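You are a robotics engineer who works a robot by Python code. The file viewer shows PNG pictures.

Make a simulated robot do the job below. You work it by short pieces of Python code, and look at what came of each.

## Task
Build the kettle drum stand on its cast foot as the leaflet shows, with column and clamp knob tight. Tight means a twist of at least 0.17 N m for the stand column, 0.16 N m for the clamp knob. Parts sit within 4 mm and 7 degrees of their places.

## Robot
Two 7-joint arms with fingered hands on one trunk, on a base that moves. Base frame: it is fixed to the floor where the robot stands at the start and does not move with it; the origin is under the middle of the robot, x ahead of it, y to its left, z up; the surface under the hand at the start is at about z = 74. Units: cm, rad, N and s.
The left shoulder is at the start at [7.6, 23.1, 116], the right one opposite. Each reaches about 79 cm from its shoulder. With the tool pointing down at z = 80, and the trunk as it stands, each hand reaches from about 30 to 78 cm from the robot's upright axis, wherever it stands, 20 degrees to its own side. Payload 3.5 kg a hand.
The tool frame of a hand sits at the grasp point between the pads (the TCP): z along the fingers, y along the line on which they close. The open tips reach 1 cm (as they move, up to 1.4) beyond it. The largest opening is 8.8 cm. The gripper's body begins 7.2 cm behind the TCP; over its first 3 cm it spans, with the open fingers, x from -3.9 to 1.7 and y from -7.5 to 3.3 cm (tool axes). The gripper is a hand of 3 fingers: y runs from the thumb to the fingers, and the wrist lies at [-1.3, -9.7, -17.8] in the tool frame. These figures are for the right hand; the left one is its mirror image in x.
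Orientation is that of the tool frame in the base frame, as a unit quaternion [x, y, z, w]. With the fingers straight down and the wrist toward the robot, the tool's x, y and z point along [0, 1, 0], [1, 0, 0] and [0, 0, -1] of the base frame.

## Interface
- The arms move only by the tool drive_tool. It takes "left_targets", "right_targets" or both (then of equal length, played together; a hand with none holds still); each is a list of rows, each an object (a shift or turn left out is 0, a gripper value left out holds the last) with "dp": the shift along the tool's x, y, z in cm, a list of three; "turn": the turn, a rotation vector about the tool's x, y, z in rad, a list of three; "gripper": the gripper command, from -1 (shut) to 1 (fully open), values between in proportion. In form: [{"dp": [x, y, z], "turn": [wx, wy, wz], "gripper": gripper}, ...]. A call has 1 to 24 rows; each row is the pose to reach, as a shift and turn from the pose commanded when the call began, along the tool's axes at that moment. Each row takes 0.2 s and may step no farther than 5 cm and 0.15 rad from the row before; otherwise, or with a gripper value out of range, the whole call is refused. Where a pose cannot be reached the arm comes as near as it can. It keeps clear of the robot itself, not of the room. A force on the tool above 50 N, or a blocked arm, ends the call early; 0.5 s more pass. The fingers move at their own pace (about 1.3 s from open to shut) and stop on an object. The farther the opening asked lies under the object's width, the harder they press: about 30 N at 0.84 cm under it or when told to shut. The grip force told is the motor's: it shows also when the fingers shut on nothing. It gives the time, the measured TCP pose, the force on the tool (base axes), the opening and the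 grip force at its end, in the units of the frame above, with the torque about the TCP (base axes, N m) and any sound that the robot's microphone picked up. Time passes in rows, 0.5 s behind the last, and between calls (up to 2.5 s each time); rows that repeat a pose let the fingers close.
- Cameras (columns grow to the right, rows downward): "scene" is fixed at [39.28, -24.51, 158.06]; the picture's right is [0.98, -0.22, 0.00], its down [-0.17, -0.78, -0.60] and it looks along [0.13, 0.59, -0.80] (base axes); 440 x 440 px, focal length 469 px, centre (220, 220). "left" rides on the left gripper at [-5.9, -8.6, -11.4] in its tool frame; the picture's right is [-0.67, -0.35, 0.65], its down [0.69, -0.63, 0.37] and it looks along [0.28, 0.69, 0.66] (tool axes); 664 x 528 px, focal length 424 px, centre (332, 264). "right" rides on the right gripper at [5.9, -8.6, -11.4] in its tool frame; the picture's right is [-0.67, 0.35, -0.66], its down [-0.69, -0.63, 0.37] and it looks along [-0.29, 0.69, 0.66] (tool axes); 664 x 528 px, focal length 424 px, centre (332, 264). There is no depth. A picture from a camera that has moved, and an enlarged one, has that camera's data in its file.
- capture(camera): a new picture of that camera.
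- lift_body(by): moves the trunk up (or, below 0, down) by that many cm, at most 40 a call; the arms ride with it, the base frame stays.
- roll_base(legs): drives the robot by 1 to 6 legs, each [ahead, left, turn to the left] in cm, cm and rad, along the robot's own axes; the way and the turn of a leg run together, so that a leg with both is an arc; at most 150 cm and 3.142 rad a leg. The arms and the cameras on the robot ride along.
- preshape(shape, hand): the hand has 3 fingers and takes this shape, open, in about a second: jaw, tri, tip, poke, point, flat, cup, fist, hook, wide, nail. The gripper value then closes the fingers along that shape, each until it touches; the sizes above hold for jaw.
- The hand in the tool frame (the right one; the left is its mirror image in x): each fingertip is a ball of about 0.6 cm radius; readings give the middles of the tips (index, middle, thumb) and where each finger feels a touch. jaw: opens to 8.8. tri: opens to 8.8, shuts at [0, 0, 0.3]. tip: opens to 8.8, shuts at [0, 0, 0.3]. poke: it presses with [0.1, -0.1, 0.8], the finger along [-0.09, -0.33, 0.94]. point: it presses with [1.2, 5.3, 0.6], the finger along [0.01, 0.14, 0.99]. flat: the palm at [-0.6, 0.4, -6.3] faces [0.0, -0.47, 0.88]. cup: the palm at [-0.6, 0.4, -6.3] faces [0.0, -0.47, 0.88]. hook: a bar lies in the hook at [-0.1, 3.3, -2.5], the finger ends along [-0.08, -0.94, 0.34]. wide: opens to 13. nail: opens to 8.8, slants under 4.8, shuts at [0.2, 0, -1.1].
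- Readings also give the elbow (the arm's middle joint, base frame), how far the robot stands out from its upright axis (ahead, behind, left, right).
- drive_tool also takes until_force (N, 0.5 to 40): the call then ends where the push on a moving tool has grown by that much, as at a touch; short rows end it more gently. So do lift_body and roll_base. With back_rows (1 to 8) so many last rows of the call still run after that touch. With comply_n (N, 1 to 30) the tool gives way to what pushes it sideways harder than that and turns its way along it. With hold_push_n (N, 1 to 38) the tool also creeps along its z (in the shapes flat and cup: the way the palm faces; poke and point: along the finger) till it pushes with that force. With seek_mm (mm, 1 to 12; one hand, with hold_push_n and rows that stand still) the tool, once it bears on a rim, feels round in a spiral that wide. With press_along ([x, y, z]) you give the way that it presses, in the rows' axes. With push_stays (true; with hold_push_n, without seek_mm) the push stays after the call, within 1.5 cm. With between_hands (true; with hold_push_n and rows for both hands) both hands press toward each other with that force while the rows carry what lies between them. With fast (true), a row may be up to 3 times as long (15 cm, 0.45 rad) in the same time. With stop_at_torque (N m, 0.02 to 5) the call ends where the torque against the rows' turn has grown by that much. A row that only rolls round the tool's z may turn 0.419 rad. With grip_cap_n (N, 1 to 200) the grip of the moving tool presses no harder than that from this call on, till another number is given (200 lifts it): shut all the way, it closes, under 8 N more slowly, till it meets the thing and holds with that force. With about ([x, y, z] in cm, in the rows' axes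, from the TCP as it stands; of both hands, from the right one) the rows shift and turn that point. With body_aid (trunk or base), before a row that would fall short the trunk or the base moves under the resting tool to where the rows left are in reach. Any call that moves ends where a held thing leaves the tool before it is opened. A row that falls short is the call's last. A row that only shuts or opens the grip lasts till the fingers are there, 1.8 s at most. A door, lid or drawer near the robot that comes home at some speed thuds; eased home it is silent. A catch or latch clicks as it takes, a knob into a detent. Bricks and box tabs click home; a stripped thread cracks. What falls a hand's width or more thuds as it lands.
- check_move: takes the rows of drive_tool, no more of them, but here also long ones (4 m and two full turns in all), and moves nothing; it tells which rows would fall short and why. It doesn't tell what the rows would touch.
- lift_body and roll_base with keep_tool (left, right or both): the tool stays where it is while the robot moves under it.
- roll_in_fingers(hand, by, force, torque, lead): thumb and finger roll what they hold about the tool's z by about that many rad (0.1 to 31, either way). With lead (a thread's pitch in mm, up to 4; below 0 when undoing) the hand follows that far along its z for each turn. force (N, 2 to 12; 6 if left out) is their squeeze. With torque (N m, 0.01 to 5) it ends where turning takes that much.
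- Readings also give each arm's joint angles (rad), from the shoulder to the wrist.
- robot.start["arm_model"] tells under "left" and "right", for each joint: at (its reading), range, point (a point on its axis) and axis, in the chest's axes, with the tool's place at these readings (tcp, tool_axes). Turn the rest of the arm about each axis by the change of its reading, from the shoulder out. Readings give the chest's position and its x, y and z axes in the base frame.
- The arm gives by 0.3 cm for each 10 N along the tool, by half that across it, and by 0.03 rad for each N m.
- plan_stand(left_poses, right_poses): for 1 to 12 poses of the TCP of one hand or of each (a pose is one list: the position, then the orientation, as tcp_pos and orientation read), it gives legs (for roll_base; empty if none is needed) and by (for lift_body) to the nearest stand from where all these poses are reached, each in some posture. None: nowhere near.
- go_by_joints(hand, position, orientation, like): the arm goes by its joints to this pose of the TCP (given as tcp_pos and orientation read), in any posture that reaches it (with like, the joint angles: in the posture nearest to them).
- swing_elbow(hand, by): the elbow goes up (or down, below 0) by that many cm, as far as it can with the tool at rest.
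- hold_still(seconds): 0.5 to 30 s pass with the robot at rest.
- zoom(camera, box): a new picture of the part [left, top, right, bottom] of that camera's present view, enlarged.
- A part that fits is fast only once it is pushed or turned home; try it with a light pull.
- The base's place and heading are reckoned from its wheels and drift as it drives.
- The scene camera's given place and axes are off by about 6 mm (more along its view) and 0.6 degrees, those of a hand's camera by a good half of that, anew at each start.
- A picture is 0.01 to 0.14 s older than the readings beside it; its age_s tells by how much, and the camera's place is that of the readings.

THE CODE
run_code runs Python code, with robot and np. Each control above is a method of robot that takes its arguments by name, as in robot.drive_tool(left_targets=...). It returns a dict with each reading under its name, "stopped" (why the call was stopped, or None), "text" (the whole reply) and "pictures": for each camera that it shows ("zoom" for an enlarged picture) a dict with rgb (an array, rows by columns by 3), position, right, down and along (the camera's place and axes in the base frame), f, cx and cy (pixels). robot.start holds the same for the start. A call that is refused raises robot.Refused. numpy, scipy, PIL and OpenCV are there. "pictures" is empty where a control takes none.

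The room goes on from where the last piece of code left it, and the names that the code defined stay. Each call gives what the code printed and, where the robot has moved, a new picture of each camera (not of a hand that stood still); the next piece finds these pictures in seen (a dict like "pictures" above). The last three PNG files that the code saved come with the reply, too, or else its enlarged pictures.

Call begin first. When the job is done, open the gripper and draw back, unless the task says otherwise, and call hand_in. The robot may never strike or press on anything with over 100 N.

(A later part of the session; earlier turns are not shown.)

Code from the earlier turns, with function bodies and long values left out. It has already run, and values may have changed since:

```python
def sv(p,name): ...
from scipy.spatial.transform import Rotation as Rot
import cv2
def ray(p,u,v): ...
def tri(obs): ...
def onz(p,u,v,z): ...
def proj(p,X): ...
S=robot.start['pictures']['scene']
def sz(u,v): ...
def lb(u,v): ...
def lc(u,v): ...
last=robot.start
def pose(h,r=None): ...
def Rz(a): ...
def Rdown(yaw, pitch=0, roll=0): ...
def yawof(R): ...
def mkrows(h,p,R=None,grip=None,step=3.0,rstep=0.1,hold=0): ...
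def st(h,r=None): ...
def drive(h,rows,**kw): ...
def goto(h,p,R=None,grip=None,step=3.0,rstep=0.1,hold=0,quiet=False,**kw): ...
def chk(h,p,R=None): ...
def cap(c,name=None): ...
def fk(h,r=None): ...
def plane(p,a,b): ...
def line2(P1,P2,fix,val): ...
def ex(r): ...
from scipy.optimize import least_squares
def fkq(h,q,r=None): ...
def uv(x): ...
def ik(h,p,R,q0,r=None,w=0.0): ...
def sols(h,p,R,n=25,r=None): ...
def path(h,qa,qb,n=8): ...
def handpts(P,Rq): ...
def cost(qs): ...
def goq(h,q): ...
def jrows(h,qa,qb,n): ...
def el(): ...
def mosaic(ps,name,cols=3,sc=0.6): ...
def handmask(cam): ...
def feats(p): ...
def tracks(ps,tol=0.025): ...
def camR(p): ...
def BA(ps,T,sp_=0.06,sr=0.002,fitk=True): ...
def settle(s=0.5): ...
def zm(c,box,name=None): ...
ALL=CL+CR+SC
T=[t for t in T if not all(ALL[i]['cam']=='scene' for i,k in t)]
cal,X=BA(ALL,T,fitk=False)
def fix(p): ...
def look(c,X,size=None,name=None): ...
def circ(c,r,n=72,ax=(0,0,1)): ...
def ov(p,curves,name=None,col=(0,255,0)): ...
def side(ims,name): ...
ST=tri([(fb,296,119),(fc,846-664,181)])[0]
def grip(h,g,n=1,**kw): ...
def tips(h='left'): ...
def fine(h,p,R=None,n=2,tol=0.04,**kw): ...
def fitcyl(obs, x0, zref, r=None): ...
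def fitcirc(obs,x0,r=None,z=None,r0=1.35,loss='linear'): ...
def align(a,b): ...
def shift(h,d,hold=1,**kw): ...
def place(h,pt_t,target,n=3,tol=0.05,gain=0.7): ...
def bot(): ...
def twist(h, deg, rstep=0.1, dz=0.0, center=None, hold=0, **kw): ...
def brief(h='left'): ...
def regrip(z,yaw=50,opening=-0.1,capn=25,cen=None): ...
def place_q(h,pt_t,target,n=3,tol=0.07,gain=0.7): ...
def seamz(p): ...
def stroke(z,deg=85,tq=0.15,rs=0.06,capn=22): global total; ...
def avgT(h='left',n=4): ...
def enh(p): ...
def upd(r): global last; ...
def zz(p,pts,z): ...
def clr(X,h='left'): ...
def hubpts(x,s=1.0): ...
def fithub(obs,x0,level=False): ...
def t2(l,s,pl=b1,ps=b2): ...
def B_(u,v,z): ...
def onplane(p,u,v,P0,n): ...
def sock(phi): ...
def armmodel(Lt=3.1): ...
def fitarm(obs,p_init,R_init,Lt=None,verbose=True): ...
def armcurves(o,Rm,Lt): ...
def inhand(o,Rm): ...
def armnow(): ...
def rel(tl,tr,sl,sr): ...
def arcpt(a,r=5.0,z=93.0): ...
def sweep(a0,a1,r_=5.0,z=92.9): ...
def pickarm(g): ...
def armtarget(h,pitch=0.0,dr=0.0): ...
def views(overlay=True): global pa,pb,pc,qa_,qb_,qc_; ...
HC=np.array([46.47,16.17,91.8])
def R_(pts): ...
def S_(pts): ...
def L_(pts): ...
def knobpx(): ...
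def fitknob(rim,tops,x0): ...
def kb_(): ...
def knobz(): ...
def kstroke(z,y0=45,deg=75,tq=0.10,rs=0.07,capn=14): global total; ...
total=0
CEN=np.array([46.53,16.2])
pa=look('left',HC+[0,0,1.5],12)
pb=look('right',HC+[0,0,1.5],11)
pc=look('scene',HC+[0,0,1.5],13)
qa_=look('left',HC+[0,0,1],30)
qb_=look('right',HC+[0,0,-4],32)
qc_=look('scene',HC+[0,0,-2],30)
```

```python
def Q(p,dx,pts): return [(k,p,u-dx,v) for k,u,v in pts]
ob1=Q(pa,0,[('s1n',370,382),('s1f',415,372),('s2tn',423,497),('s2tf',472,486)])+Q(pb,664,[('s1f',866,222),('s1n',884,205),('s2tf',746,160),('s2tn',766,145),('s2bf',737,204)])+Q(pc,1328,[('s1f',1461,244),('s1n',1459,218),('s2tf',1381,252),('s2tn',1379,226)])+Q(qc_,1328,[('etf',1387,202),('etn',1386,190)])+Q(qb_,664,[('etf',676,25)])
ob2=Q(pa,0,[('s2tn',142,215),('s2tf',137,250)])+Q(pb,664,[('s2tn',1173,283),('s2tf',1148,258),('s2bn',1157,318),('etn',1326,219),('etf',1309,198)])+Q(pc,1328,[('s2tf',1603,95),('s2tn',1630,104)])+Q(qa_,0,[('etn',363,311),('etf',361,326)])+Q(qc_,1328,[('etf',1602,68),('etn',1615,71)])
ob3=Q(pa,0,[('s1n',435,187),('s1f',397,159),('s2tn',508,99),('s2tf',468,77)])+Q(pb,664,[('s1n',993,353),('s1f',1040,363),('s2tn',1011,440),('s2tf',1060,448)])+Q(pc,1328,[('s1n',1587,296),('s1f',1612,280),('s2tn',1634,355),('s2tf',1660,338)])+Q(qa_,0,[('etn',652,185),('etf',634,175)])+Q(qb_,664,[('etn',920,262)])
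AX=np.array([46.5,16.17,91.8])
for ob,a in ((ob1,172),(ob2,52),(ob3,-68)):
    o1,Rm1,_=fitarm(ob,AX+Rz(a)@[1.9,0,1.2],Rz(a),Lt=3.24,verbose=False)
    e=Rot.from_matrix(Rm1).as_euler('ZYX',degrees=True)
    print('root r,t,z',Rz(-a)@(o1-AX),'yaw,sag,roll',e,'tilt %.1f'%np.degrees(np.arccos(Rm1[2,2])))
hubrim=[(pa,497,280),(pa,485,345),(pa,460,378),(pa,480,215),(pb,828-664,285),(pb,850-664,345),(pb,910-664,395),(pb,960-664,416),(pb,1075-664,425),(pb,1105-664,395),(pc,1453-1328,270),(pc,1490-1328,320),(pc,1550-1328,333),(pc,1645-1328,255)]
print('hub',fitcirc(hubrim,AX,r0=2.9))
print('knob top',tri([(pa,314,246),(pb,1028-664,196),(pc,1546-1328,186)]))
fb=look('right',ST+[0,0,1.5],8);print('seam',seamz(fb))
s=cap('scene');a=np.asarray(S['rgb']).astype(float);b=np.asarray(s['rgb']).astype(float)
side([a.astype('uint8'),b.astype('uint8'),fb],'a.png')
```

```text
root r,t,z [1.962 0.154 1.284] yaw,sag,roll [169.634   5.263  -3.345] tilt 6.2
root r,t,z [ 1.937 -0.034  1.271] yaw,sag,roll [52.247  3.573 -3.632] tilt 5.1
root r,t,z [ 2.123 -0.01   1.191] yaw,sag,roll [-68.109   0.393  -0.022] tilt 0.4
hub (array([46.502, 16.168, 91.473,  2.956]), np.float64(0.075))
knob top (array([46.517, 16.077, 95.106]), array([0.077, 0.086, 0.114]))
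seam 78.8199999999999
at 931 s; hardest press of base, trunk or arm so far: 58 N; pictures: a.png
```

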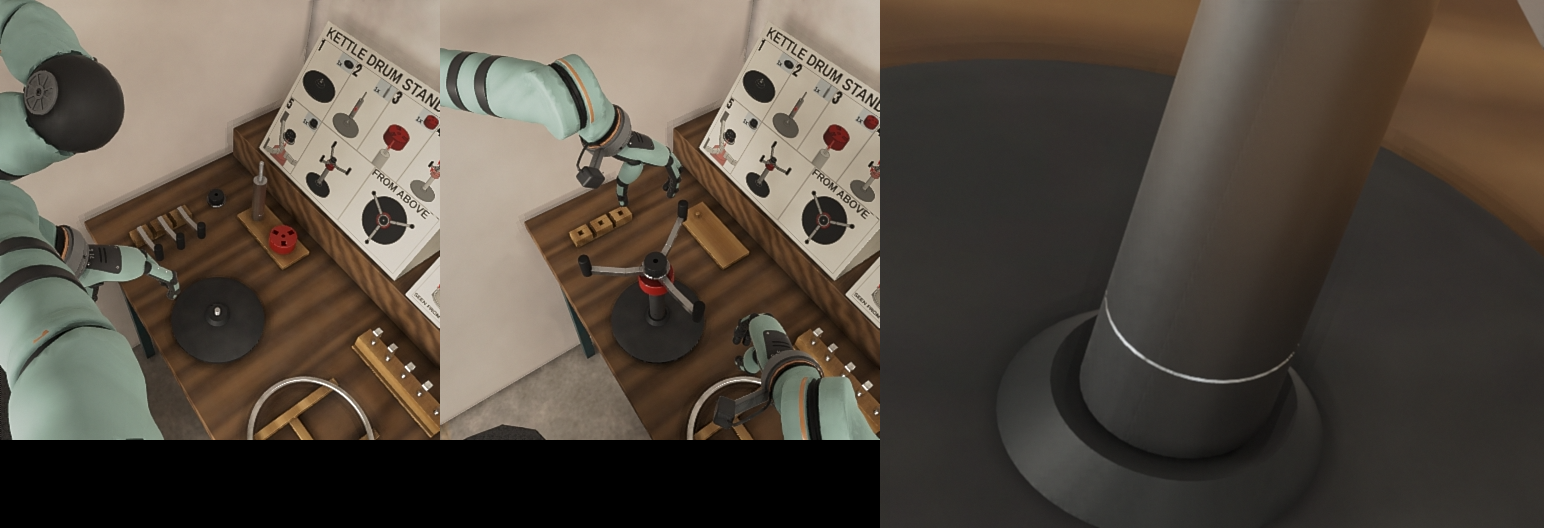

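```python
E={}
for nm,a,sag in (('1',170,5),('2',52,3.5),('3',-68,0.5)):
    c=AX+Rz(a)@[10.3,0,1.2+2.3-8.5*np.sin(np.radians(sag))]
    E[nm]=[look('right',c,7),look('scene',c,8),look('left',c,7)]
    side(E[nm],'e'+nm+'.png')
```

```text
at 931 s; hardest press of base, trunk or arm so far: 58 N; pictures: e1.png, e2.png, e3.png
```

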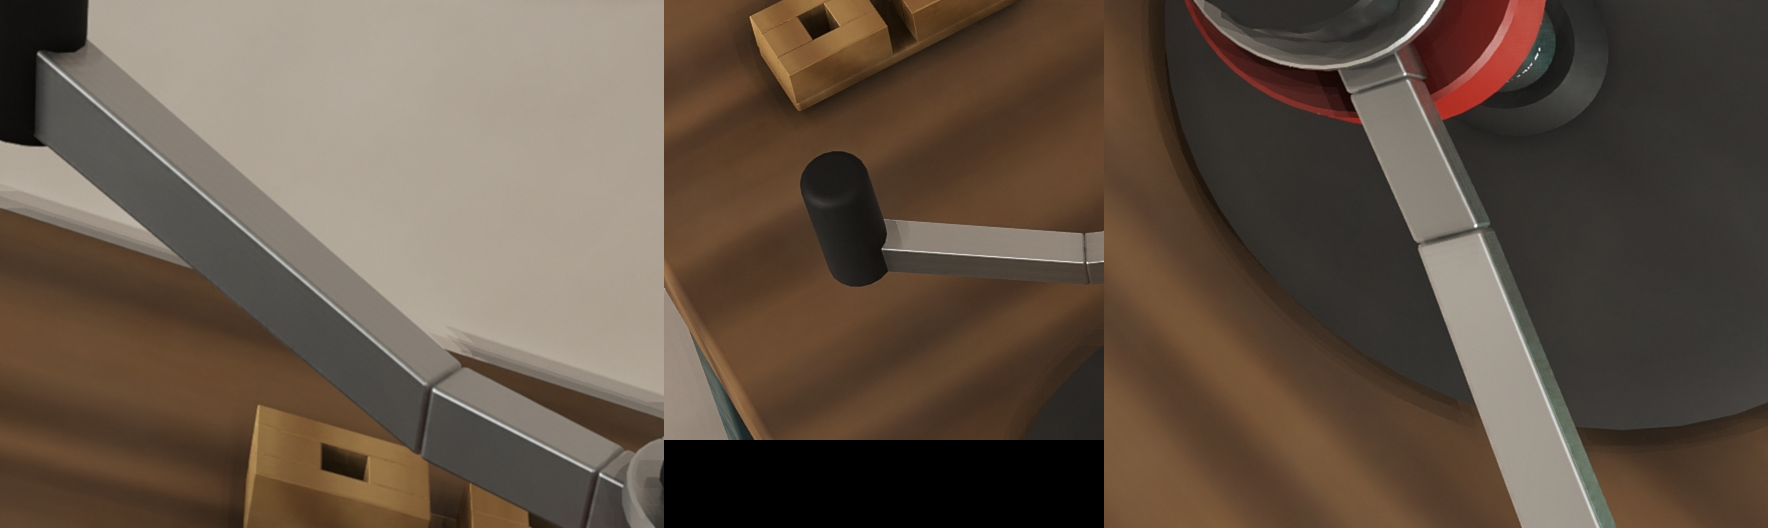

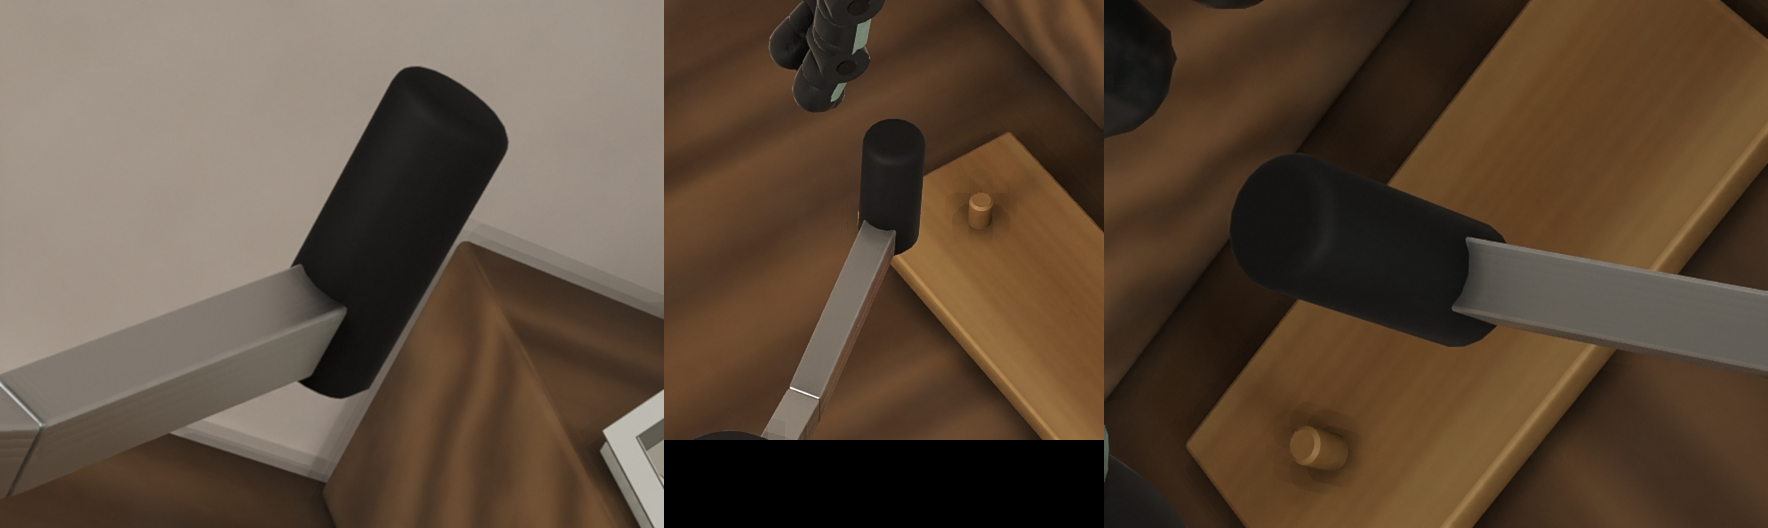

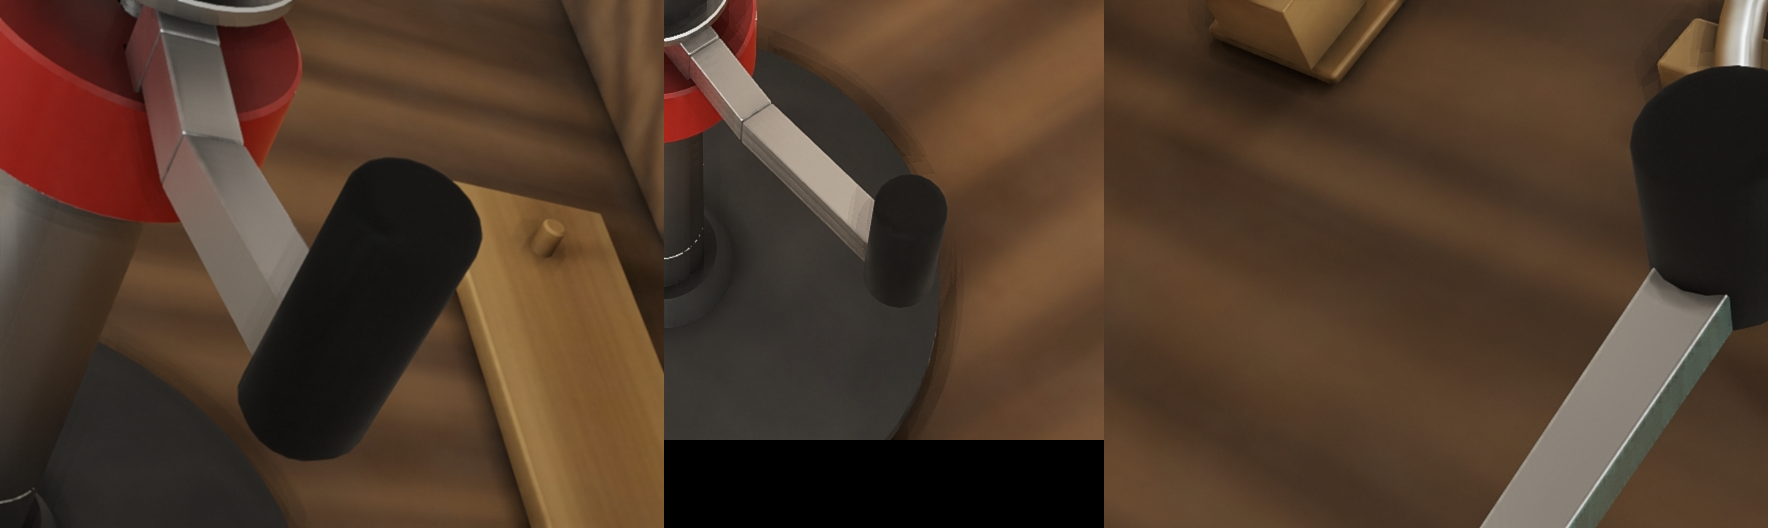

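```python
DES=np.array([ALL[i]['des'][k] for t in T for i,k in t]);DID=np.array([j for j,t in enumerate(T) for _ in t])
def refine(c):
    p=fix(cap(c));feats(p);pr=[]
    for m in cv2.BFMatcher().match(p['des'],DES):
        Xw=X[DID[m.trainIdx]]
        if m.distance<0.45 and np.linalg.norm(proj(p,Xw)-p['kp'][m.queryIdx])<6: pr.append((Xw,p['kp'][m.queryIdx]))
    Rm=camR(p);Xs=np.array([a for a,b in pr]);us=np.array([b for a,b in pr])
    def f(x):
        q=(Xs-p['position']-x[3:])@(Rot.from_rotvec(x[:3]).as_matrix()@Rm)
        return np.r_[((q[:,:2]/q[:,2:]*p['f']+[p['cx'],p['cy']]-us)/0.4).ravel(),x[:3]/0.004,x[3:]/0.1]
    s=least_squares(f,np.zeros(6),loss='soft_l1');print(c,len(pr),s.x)
    def app(z):
        Rn=Rot.from_rotvec(s.x[:3]).as_matrix()@camR(z);q=dict(z);q.update(position=z['position']+s.x[3:],right=Rn[:,0],down=Rn[:,1],along=Rn[:,2]);return q
    return app
AP={c:refine(c) for c in('right','left')};AP['scene']=lambda z:z
def rf(p): return AP[p['cam']](p)
r1,s1,l1=[rf(p) for p in E['1']];r2,s2,l2=[rf(p) for p in E['2']];r3,s3,l3=[rf(p) for p in E['3']]
PA,PB,PC=rf(pa),rf(pb),rf(pc)
def swap(ob): return [(k,rf(p),u,v) for k,p,u,v in ob if p is pa or p is pb or p is pc]
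o1_=swap(ob1)+Q(r1,0,[('etf',40,55),('etn',86,41),('ebf',35,134),('s2tf',431,386),('s2tn',463,366),('s2bf',420,452),('s1f',597,472),('s1n',621,447)])+Q(s1,664,[('etf',882,249),('etn',883,218),('ebf',886,271),('s2tf',1086,264),('s2tn',1084,233)])
o2_=swap(ob2)+Q(r2,0,[('etn',347,309),('etf',302,265),('ebn',307,377),('s2tn',42,426),('s2bn',8,494)])+Q(s2,664,[('etf',864,220),('etn',895,230),('s2tf',790,387),('s2tn',819,398)])+Q(l2,1104,[('etn',1466,238),('etf',1452,309)])
o3_=swap(ob3)+Q(r3,0,[('s1n',162,31),('s1f',219,43),('s2tn',183,134),('s2tf',243,144),('s2bn',164,181)])+Q(s3,664,[('s2tn',743,122),('s2tf',772,102)])+Q(l3,1104,[('etn',1728,295),('etf',1655,268),('ebn',1733,330)])
for ob,a in ((o1_,172),(o2_,52),(o3_,-68)):
    o1,Rm1,_=fitarm(ob,AX+Rz(a)@[1.9,0,1.2],Rz(a),Lt=3.24,verbose=False)
    e=Rot.from_matrix(Rm1).as_euler('ZYX',degrees=True)
    print('root r,t,z',Rz(-a)@(o1-AX),'yaw,sag,roll',e,'tilt %.1f'%np.degrees(np.arccos(Rm1[2,2])),'end z',(o1+Rm1@[8.27,0,1.8])[2].round(2))
c2=fitcyl([(r2,392,80),(r2,300,250),(r2,506,150),(r2,375,378),(s2,863-664,150),(s2,860-664,215),(s2,924-664,150),(s2,919-664,232),(l2,1320-1104,157),(l2,1480-1104,221),(l2,1275-1104,288),(l2,1430-1104,341)],[53.3,24.9],95.5,r=0.88);print('post2',c2)
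c3=fitcyl([(r3,350,180),(r3,245,372),(r3,478,250),(r3,360,437),(s3,873-664,205),(s3,864-664,270),(s3,946-664,215),(s3,935-664,280)],[50.6,5.9],95.5,r=0.88);print('post3',c3)
```

```text
right 237 [-0.002  0.    -0.    -0.135  0.161  0.079]
left 301 [0.    0.002 0.001 0.056 0.087 0.19 ]
root r,t,z [2.015 0.085 1.351] yaw,sag,roll [171.074   3.383  -1.79 ] tilt 3.8 end z 94.46
root r,t,z [1.927 0.012 1.323] yaw,sag,roll [52.951  2.813  1.429] tilt 3.2 end z 94.51
root r,t,z [ 2.021 -0.058  1.318] yaw,sag,roll [-67.513   2.118  -0.023] tilt 2.1 end z 94.61
post2 (array([53.205, 24.89 ,  0.019,  0.014,  1.35 ]), array([-0.013,  0.004,  0.   , -0.009, -0.009, -0.015, -0.028,  0.005,  0.002,  0.01 , -0.005,  0.016,  0.   ]))
post3 (array([50.684,  5.906,  0.034,  0.028,  1.35 ]), array([-0.008, -0.013, -0.011, -0.016,  0.005,  0.012,  0.007,  0.016,  0.   ]))
at 931 s; hardest press of base, trunk or arm so far: 58 N; pictures: none, as the robot has not moved
```

```python
r=goto('left',[50,33,112],Rdown(25),step=1.5,grip=1.0);el()
r=goto('right',[54,-11,106],Rdown(65,5,10),step=1.5);ex(r)
grip('right',1.0);settle(2);ex(last);st('left');st('right')
f1=look('scene',HC+[0,0,-4],34);f2=look('right',HC+[0,0,-5],34);side([f1,f2],'a.png')
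```

```text
left t=934.0 p=[ 50.04  32.99 111.94] yaw=25.0 z=[-0.004  0.005 -1.   ] F=[0.2, -0.5, -0.2] T=[-0.01, -0.04, -0.02] open=8.23 gf=0.0 elbow=[12.98, 33.02, 123.1] q=[1.141, 1.546, -0.696, 1.794, 1.81, -1.543, 1.117] stopped=None
  elbow uvz [-13.8  -8.3 123.1]  
right t=936.1 p=[ 54.15 -10.99 105.95] yaw=64.8 z=[-0.119  0.154 -0.981] F=[0.3, -0.3, 0.4] T=[0.0, 0.01, -0.01] open=1.33 gf=0.0 elbow=[56.02, -51.72, 122.8] q=[1.524, 1.141, -1.19, 2.229, -2.096, 1.026, -2.587] stopped=None
right joints allow a turn about the tool's z of: [6.283, -0.175] | trunk travel left (down, up): [-25.4, 20.0] | robot x, y, heading: [13.24, -21.3, 0.35] | stands out: [59.0, 26.0, 57.8, 49.4] | chest position: [14.25, -20.95, 117.96]
left_mean force: [0.04, 0.11, -0.06] | right_mean force: [-0.11, -0.19, -0.01] | trunk travel left (down, up): [-25.4, 20.0] | robot x, y, heading: [13.24, -21.3, 0.35] | stands out: [59.0, 26.0, 57.8, 49.4] | chest position: [14.26, -20.93, 117.96]
left t=939.7 p=[ 49.98  33.03 111.99] yaw=25.0 z=[-0.004  0.005 -1.   ] F=[-0.5, 0.0, -0.1] T=[-0.02, 0.0, -0.01] open=8.23 gf=0.0 elbow=[12.98, 33.02, 123.1] q=[1.14, 1.548, -0.695, 1.794, 1.81, -1.543, 1.117] stopped=None
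right t=939.7 p=[ 54.18 -10.97 105.92] yaw=64.8 z=[-0.118  0.152 -0.981] F=[-0.2, 0.1, -0.5] T=[-0.01, 0.0, -0.02] open=8.41 gf=0.0 elbow=[56.02, -51.72, 122.8] q=[1.524, 1.141, -1.192, 2.229, -2.098, 1.028, -2.585] stopped=None
at 940 s; hardest press of base, trunk or arm so far: 58 N; pictures: scene, right, left, a.png
```

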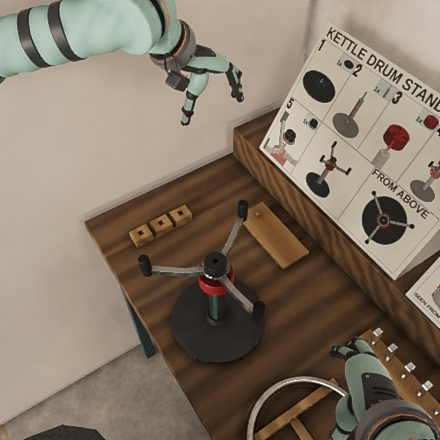

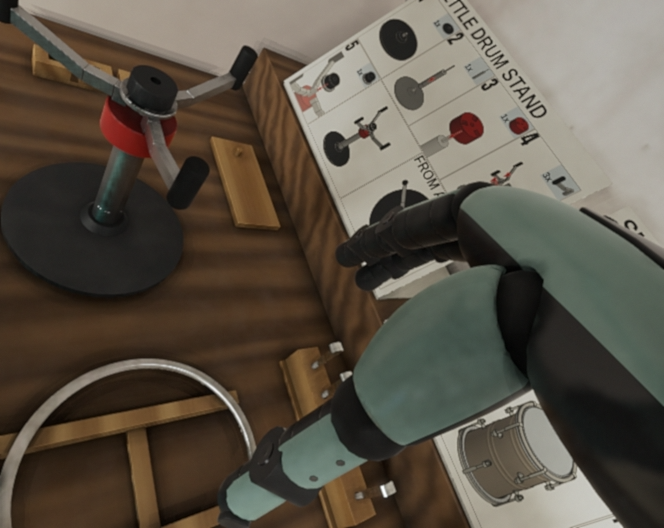

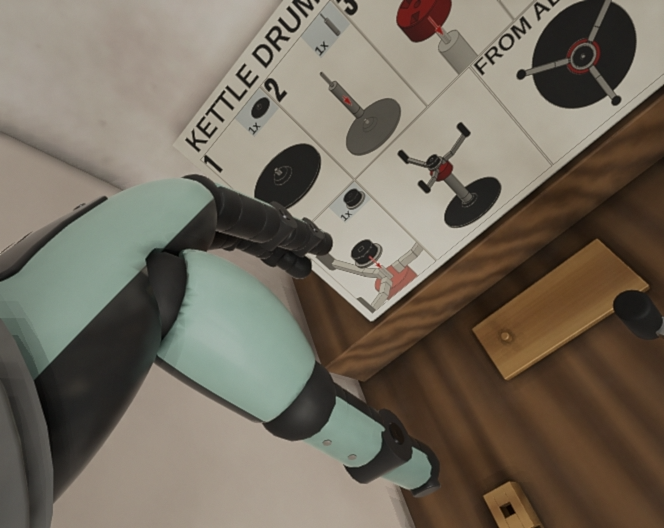

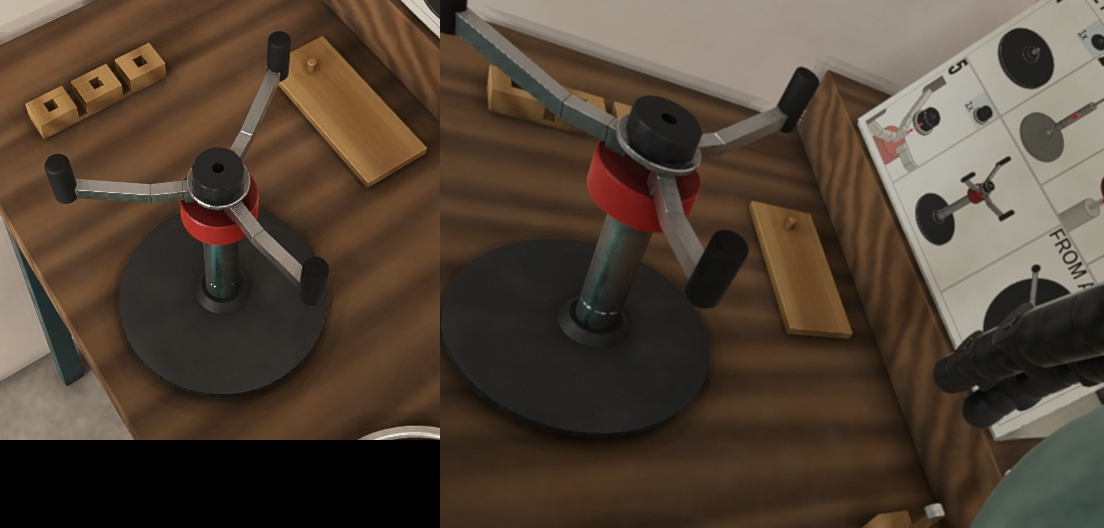

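Request:
hand_in()

```text
Handed in.
```

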